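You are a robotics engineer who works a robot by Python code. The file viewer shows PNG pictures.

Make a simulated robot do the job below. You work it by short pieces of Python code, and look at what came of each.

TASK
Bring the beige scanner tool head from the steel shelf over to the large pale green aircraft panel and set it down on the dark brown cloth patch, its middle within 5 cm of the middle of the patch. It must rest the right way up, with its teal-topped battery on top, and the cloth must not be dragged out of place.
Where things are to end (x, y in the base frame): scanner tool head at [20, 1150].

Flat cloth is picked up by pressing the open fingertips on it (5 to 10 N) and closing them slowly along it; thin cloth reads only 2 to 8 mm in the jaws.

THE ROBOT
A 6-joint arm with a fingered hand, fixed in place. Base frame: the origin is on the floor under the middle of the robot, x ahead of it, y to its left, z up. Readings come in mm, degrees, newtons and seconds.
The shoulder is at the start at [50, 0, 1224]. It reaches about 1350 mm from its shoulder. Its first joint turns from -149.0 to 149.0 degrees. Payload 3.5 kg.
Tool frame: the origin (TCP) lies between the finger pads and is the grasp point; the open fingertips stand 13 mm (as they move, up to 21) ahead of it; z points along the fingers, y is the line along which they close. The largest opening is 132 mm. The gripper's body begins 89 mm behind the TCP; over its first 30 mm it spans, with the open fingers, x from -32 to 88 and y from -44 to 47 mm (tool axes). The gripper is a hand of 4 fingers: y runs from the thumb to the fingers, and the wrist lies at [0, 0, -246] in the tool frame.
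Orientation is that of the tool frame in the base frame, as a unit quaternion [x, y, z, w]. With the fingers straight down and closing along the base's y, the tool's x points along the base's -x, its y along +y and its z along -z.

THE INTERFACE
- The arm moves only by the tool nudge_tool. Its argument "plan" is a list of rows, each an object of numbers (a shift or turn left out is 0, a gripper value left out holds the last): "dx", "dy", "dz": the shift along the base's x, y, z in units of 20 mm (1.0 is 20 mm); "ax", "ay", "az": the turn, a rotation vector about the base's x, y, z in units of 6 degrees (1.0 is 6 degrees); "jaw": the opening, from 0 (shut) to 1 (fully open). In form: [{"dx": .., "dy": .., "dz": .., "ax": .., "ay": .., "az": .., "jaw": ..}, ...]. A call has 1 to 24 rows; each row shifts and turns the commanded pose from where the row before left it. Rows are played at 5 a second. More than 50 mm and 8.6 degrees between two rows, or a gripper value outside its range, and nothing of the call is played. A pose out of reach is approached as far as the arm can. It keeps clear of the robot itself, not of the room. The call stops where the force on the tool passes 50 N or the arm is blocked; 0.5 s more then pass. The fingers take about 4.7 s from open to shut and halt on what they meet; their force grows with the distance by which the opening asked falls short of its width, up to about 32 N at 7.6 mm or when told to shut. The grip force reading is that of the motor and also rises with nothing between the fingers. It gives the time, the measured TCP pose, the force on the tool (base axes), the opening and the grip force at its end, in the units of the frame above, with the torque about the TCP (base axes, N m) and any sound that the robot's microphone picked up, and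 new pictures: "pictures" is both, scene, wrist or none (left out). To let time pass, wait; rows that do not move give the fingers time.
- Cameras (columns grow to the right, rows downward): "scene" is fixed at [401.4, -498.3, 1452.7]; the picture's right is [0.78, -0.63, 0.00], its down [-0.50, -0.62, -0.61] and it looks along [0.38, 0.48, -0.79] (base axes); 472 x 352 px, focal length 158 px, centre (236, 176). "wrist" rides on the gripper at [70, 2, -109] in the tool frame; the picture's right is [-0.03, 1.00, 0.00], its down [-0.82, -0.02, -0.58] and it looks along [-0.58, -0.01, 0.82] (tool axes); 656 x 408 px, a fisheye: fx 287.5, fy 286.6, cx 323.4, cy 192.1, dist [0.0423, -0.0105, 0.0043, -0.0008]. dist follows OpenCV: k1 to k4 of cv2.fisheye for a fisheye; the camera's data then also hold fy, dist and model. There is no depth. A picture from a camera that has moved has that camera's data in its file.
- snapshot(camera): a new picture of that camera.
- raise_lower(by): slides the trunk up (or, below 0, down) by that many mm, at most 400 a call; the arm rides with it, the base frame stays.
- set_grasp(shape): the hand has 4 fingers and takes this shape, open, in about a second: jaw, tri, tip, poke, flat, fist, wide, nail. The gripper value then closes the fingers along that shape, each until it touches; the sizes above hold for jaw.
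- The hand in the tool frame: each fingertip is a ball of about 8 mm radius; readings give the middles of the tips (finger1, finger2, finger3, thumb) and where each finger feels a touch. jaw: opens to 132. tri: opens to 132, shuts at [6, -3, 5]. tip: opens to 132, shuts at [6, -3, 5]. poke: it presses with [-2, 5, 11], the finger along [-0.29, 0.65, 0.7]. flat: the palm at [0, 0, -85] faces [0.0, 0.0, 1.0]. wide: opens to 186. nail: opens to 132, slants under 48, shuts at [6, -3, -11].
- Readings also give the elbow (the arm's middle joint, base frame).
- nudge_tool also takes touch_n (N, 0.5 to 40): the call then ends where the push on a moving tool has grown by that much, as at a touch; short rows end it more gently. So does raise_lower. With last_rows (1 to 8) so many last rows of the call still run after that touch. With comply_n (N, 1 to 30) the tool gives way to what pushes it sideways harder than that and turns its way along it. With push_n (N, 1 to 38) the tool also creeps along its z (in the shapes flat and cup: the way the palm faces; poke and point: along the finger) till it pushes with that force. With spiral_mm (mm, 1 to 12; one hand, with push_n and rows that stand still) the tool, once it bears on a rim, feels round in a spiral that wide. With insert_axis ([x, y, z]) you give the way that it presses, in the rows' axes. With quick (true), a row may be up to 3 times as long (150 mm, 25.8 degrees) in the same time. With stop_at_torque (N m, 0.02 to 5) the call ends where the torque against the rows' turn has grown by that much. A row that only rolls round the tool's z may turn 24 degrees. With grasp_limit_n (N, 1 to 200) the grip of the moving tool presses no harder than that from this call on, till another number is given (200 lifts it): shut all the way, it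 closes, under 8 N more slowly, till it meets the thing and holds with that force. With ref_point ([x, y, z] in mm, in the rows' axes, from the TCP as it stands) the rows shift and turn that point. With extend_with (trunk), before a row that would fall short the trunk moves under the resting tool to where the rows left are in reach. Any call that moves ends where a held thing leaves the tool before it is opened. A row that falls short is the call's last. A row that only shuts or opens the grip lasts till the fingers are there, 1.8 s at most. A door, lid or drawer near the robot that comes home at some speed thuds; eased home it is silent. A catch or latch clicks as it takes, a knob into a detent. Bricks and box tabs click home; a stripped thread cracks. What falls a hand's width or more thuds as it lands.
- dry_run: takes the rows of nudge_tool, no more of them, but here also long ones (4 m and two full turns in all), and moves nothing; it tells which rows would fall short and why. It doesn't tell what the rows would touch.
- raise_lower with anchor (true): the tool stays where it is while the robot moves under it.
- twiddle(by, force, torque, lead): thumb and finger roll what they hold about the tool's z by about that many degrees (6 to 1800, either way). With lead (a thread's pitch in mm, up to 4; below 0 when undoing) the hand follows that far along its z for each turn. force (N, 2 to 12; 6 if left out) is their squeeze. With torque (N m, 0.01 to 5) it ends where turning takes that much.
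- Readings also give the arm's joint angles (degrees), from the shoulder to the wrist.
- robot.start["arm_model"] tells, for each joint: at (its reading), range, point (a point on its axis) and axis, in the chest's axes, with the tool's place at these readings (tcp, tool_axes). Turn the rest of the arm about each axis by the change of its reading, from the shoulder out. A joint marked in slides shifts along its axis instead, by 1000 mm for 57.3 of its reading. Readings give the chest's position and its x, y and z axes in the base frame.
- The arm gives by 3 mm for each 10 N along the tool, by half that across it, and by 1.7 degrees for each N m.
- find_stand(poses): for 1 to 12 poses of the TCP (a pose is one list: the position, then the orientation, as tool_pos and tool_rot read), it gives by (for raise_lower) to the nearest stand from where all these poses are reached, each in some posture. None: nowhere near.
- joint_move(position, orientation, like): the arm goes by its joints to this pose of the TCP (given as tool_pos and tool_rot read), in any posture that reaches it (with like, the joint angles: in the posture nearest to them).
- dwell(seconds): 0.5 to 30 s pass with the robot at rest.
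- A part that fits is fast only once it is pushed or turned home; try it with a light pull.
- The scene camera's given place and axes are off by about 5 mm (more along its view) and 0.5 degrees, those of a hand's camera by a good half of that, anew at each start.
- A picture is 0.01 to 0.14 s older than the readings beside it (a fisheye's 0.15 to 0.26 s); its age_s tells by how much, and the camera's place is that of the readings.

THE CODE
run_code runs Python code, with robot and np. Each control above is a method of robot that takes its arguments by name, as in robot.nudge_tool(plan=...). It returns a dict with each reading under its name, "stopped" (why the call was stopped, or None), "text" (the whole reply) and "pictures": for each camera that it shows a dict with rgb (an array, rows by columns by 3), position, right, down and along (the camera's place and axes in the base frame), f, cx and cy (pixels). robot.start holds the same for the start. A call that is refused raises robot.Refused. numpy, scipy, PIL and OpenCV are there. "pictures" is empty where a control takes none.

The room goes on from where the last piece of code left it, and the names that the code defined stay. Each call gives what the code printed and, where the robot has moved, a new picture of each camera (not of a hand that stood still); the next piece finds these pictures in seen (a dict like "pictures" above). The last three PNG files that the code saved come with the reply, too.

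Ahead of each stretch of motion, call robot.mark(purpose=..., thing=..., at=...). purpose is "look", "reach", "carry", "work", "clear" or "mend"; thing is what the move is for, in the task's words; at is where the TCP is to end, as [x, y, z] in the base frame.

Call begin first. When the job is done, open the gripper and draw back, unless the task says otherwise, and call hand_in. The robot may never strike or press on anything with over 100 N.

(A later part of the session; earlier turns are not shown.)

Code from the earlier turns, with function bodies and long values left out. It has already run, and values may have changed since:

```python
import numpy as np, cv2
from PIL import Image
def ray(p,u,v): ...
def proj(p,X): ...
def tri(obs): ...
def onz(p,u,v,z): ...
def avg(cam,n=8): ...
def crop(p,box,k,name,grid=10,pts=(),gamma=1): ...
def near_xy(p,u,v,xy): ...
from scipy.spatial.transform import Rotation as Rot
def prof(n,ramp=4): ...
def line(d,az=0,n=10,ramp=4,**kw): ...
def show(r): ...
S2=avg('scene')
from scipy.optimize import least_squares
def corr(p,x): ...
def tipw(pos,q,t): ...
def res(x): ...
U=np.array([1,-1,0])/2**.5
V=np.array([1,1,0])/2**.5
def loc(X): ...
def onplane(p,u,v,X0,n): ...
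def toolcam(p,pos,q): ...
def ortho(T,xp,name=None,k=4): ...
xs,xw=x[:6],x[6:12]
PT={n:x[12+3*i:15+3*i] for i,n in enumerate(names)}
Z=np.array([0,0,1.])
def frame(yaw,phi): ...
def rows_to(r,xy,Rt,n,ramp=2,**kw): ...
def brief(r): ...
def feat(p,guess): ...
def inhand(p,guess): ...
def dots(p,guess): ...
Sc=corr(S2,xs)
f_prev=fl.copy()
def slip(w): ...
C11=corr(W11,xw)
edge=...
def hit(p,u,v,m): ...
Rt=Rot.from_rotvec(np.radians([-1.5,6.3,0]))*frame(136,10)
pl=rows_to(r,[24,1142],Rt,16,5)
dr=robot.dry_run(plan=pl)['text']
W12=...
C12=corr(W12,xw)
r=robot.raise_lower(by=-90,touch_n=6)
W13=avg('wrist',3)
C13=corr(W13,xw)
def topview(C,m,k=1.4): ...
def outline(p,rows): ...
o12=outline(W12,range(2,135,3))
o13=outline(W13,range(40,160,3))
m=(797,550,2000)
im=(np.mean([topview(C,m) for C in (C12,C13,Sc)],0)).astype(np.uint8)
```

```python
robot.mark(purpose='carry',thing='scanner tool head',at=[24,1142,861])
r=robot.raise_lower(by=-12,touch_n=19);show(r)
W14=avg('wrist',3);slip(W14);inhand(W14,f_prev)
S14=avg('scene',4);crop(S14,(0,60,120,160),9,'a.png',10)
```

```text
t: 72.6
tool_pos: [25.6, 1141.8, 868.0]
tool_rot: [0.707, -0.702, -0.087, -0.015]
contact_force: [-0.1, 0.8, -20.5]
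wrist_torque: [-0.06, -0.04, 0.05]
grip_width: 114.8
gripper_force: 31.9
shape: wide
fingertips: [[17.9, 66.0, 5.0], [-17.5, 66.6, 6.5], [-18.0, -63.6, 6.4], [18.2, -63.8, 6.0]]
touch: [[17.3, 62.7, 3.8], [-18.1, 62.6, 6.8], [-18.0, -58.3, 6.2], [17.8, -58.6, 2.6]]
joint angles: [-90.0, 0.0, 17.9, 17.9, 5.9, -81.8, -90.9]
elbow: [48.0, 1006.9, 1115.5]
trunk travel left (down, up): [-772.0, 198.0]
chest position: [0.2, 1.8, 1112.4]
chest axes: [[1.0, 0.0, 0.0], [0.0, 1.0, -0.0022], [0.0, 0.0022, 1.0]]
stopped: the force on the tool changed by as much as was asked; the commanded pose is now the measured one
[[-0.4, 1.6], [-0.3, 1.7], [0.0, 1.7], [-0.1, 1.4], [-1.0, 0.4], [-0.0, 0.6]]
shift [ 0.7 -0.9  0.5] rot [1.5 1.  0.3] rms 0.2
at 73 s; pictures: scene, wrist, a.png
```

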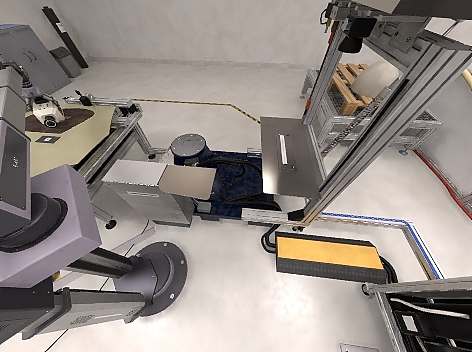

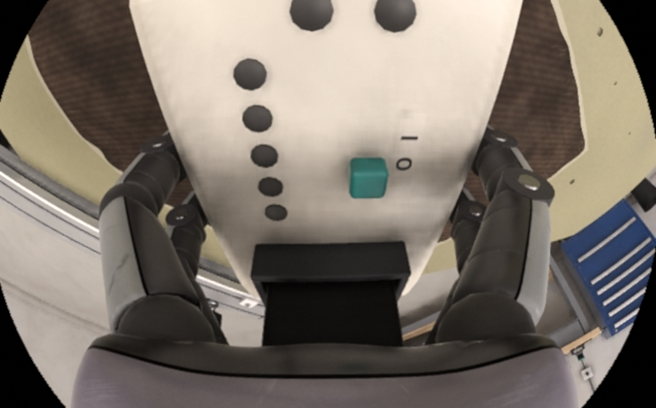

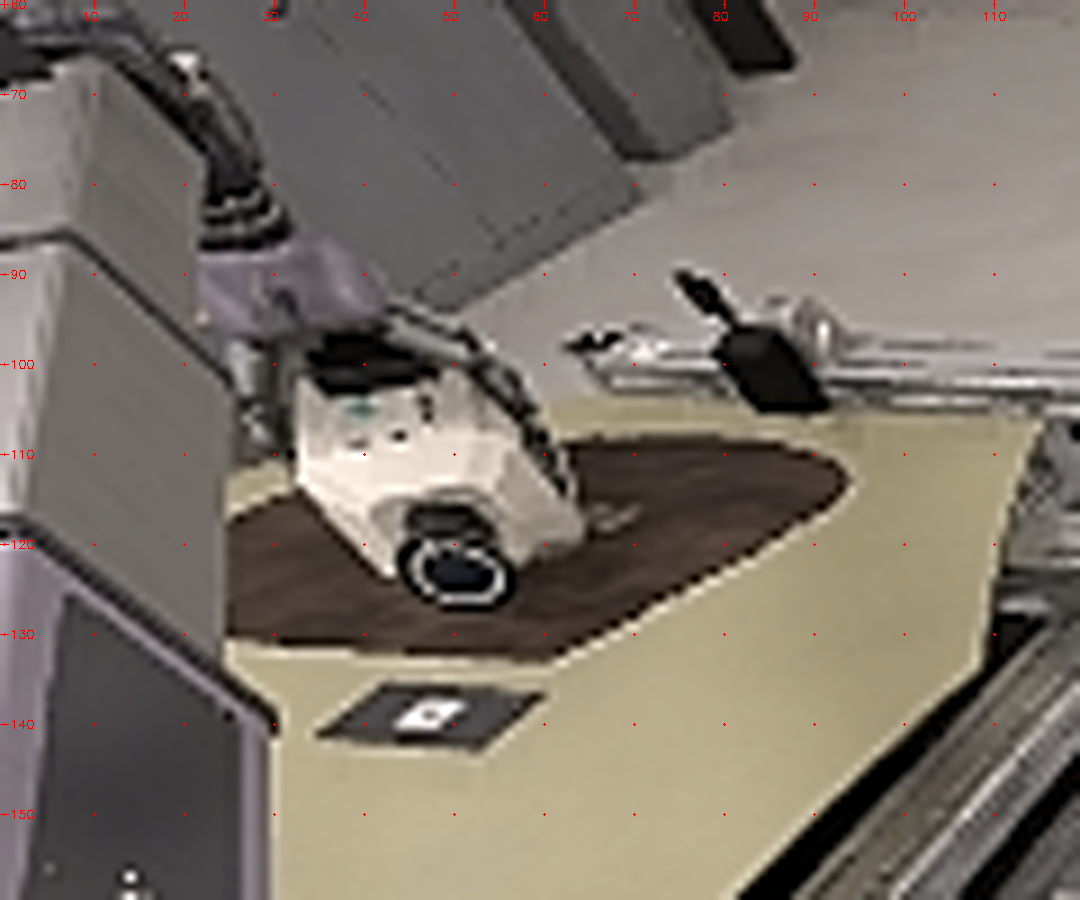

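```python
robot.mark(purpose='carry',thing='scanner tool head',at=[25,1142,863])
r=robot.raise_lower(by=-5,touch_n=40);show(r)
W15=avg('wrist',3);slip(W15);inhand(W15,f_prev)
```

```text
t: 73.9
tool_pos: [24.4, 1141.8, 861.9]
tool_rot: [0.708, -0.702, -0.078, -0.015]
contact_force: [-0.5, 2.9, -7.7]
wrist_torque: [-0.46, -0.41, 0.04]
grip_width: 114.8
gripper_force: 32.2
shape: wide
fingertips: [[17.9, 66.0, 5.0], [-17.5, 66.6, 6.5], [-18.0, -63.6, 6.4], [18.2, -63.8, 6.0]]
touch: [[18.2, 62.5, 3.2], [-18.1, 62.9, 6.9], [-18.2, -58.5, 6.2], [17.8, -58.6, 2.7]]
joint angles: [-90.1, 0.0, 18.0, 18.0, 5.3, -82.4, -90.8]
elbow: [47.8, 1008.4, 1109.4]
trunk travel left (down, up): [-767.0, 203.0]
chest position: [-1.5, 1.4, 1108.0]
chest axes: [[1.0, 0.0, 0.0001], [0.0, 1.0, -0.0011], [-0.0001, 0.0011, 1.0]]
[[-0.9, 6.6], [-0.3, 6.9], [0.4, 6.1], [0.5, 4.4], [-0.3, 2.6], [0.6, 4.7]]
shift [ 0.5 -0.6  0. ] rot [1.2 2.4 0.3] rms 0.29
at 74 s; pictures: scene, wrist
```

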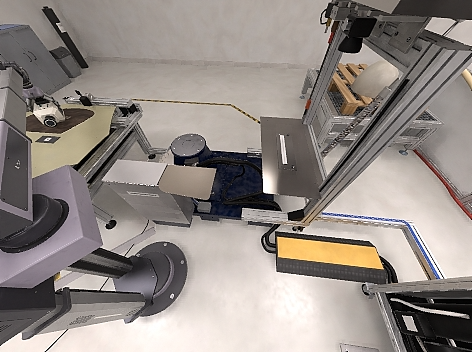

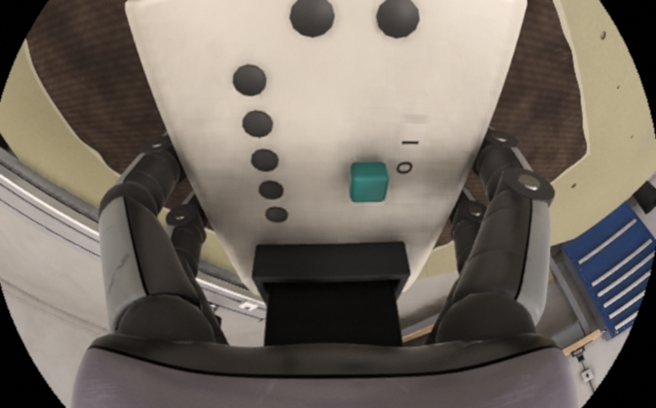

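```python
r=robot.raise_lower(by=-2,touch_n=40);brief(r);print(r['tool_pos'])
W16=avg('wrist',3);inhand(W16,f_prev+[0,5])
if r['contact_force'][2]>-5:
    robot.mark(purpose='clear',thing='scanner tool head',at=r['tool_pos'])
    r=robot.nudge_tool(plan=[{'jaw':0.64},{'jaw':0.9}]);show(r)
    W17=avg('wrist',3);inhand(W17,f_prev+[0,5])
```

```text
75.1 None tcp [-1640.6   325.1   862.8] F [-1.5, 5.3, 9.8] None T [-0.51, -0.61, 0.07] w 114.8 g 31.4 chest 1105.5 0.0001 -765.0 
    [[17.9, 66.0, 5.0], [-17.5, 66.6, 6.5], [-18.0, -63.6, 6.4], [18.2, -63.8, 6.0]] 
    [[17.4, 62.7, 4.7], [-18.2, 62.1, 5.4], [-18.0, -59.3, 5.4], [17.2, -58.6, 3.5]]
[24.5, 1141.6, 862.8]
shift [ 0.2 -0.5 -0.3] rot [1.1 2.6 0.2] rms 0.23
t: 77.6
tool_pos: [24.6, 1141.7, 862.4]
tool_rot: [0.709, -0.701, -0.079, -0.016]
contact_force: [0.4, -0.3, -0.4]
mean force: [0.0, 0.86, -2.07]
wrist_torque: [0.01, -0.01, 0.0]
grip_width: 167.4
gripper_force: 0.1
shape: wide
fingertips: [[18.0, 91.7, -7.7], [-17.8, 92.2, -7.7], [-17.4, -91.1, -5.7], [19.1, -92.1, -6.6]]
joint angles: [-90.2, 0.0, 18.0, 18.0, 5.0, -82.3, -90.8]
elbow: [44.6, 1009.5, 1106.9]
joints allow a turn about the tool's z of: [260.0, -80.0]
trunk travel left (down, up): [-770.0, 200.0]
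chest position: [0.4, -0.8, 1105.7]
chest axes: [[1.0, 0.0, 0.0], [0.0, 1.0, 0.0], [0.0, 0.0, 1.0]]
shift [-2.5 -0.8 -1.2] rot [0.4 1.5 0.4] rms 0.66
at 78 s; pictures: scene, wrist
```

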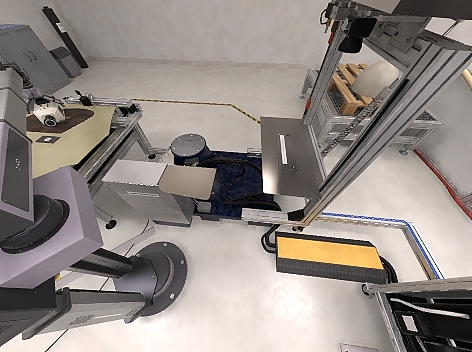

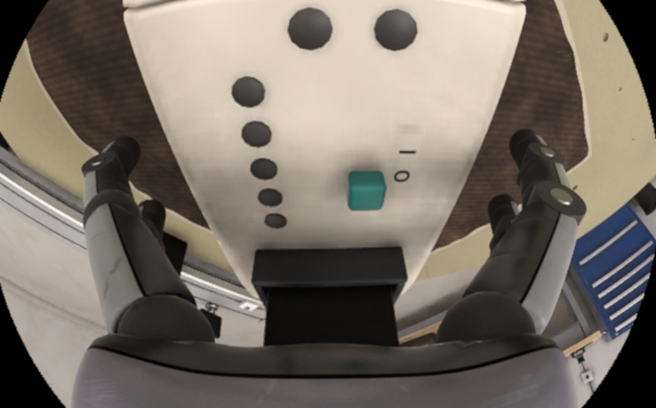

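```python
robot.mark(purpose='clear',thing='scanner tool head',at=[25,1142,1032])
r=robot.raise_lower(by=170);show(r)
W18=avg('wrist',6);S18=avg('scene',6)
crop(W18,(0,0,656,408),2,'a.png',20,gamma=.8)
Image.fromarray(np.vstack([cv2.resize(s['rgb'][85:150,0:125],None,fx=8,fy=8,interpolation=cv2.INTER_CUBIC) for s in (S2,S18)])).save('b.png')
```

```text
t: 79.9
tool_pos: [25.1, 1140.8, 1033.2]
tool_rot: [0.709, -0.701, -0.079, -0.016]
contact_force: [0.4, 0.3, 0.2]
wrist_torque: [0.03, -0.03, 0.0]
grip_width: 167.4
gripper_force: 0.1
shape: wide
fingertips: [[18.0, 91.7, -7.7], [-17.8, 92.2, -7.7], [-17.4, -91.1, -5.7], [19.1, -92.1, -6.6]]
joint angles: [-90.2, 0.0, 18.0, 18.0, 5.0, -82.3, -90.8]
elbow: [44.9, 1010.3, 1275.1]
trunk travel left (down, up): [-940.0, 30.0]
chest position: [-0.1, -1.0, 1275.1]
chest axes: [[1.0, 0.0, 0.0], [0.0, 1.0, 0.0003], [0.0, -0.0003, 1.0]]
at 80 s; pictures: scene, wrist, a.png, b.png
```

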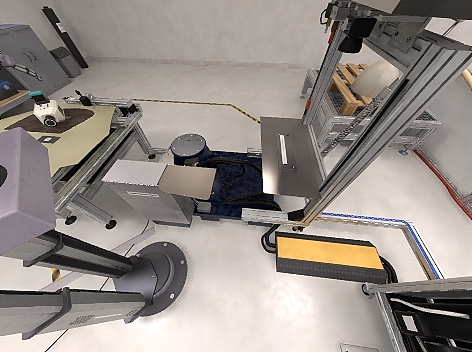

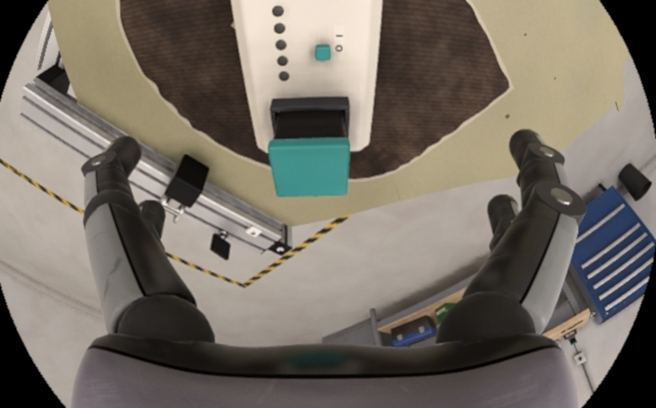

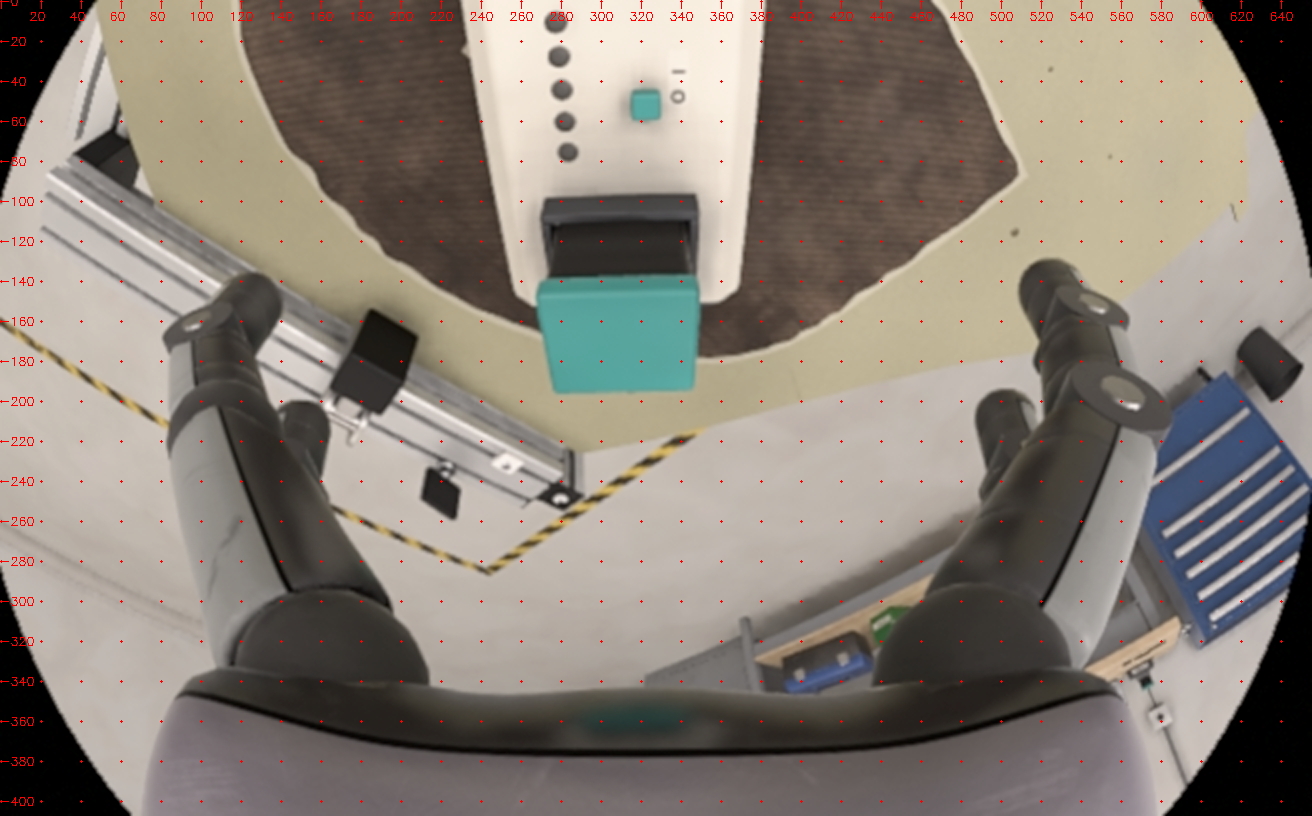

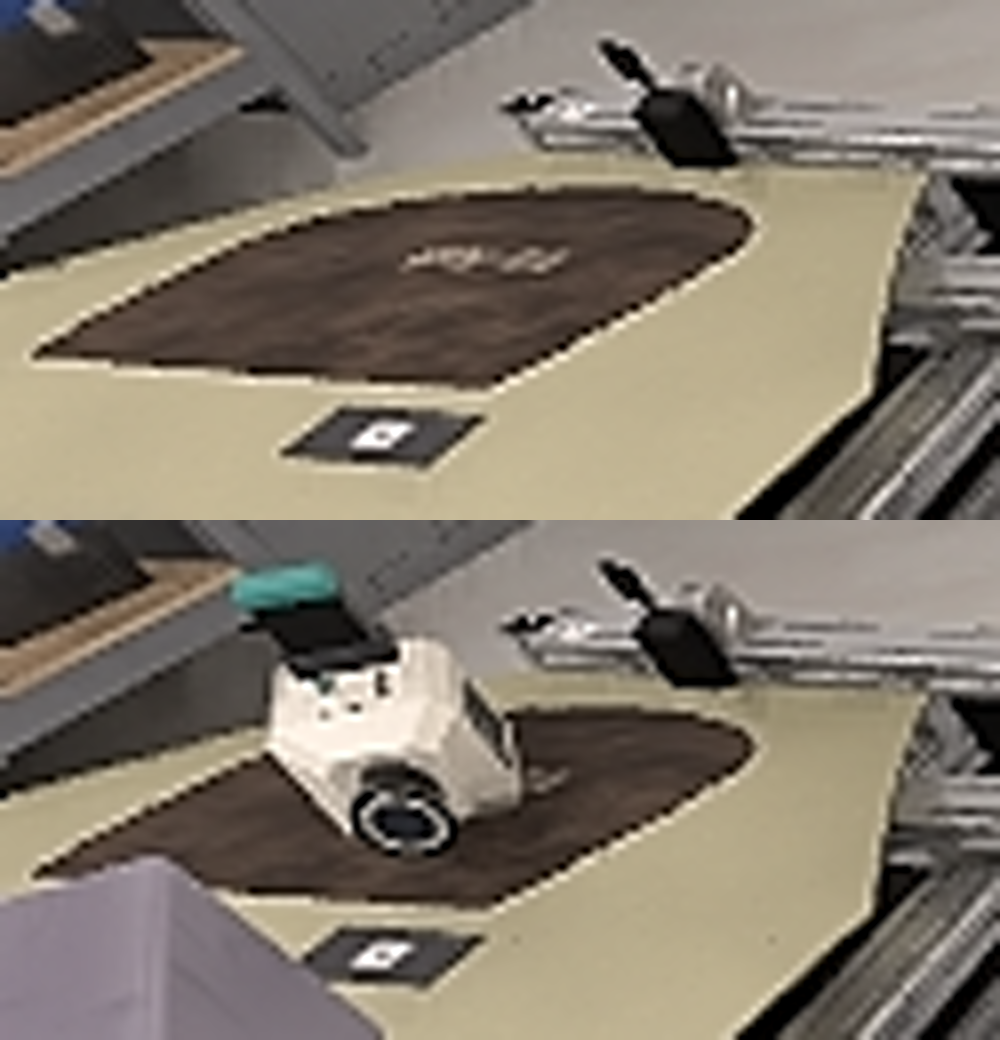

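```python
C18=corr(W18,xw)
ob={'d1':(277,10),'d5':(283.3,75.5),'btn':(322,52.5),'baseL':(271.5,99.5),'baseR':(347,97),'tealL':(268,146),'tealR':(349,143.5),'tealLb':(276,195.5),'tealRb':(346,193.5)}
L={k:loc(PT[k])-[41.6,-6,670] for k in list(ob)+['lens']}
def f(q):
    R=Rot.from_rotvec(q[3:])
    return np.concatenate([proj(C18,R.apply(L[k])+q[:3])-ob[k] for k in ob]+[proj(Sc,R.apply(L['lens'])+q[:3])-(50,122.3)])
s=least_squares(f,[22,1140,835,0,0,1.58]);R=Rot.from_rotvec(s.x[3:]);print(s.fun.std(),'body middle',s.x[:3].round(),'overall middle',(s.x[:3]+R.apply([-15,0,35])).round(),'up',R.apply(Z).round(3))
m=(797,550,2600)
pts=np.array([hit(C18,*q,m) for q in [(509,87),(465,117),(430,145),(400,166),(372,176),(348,178),(268,166),(225,145),(185,118),(160,90),(135,55),(120,15)]]+[hit(Sc,*q,m) for q in [(82,122),(68,129)]]+[[34,884,794]])
mo=cv2.moments(pts[:,:2].astype(np.float32));uu,vv=pts@U,pts@V
print('patch centroid',round(mo['m10']/mo['m00']),round(mo['m01']/mo['m00']),'box',((uu.min()+uu.max())/2*U+(vv.min()+vv.max())/2*V).round())
```

```text
0.5522160323742691 body middle [  24. 1143.  844.] overall middle [  26. 1129.  879.] up [0.054 0.038 0.998]
patch centroid 18 1149 box [  29. 1158.    0.]
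at 80 s; pictures: none, as the robot has not moved
```

Request:
hand_in()

```text
Handed in.
```

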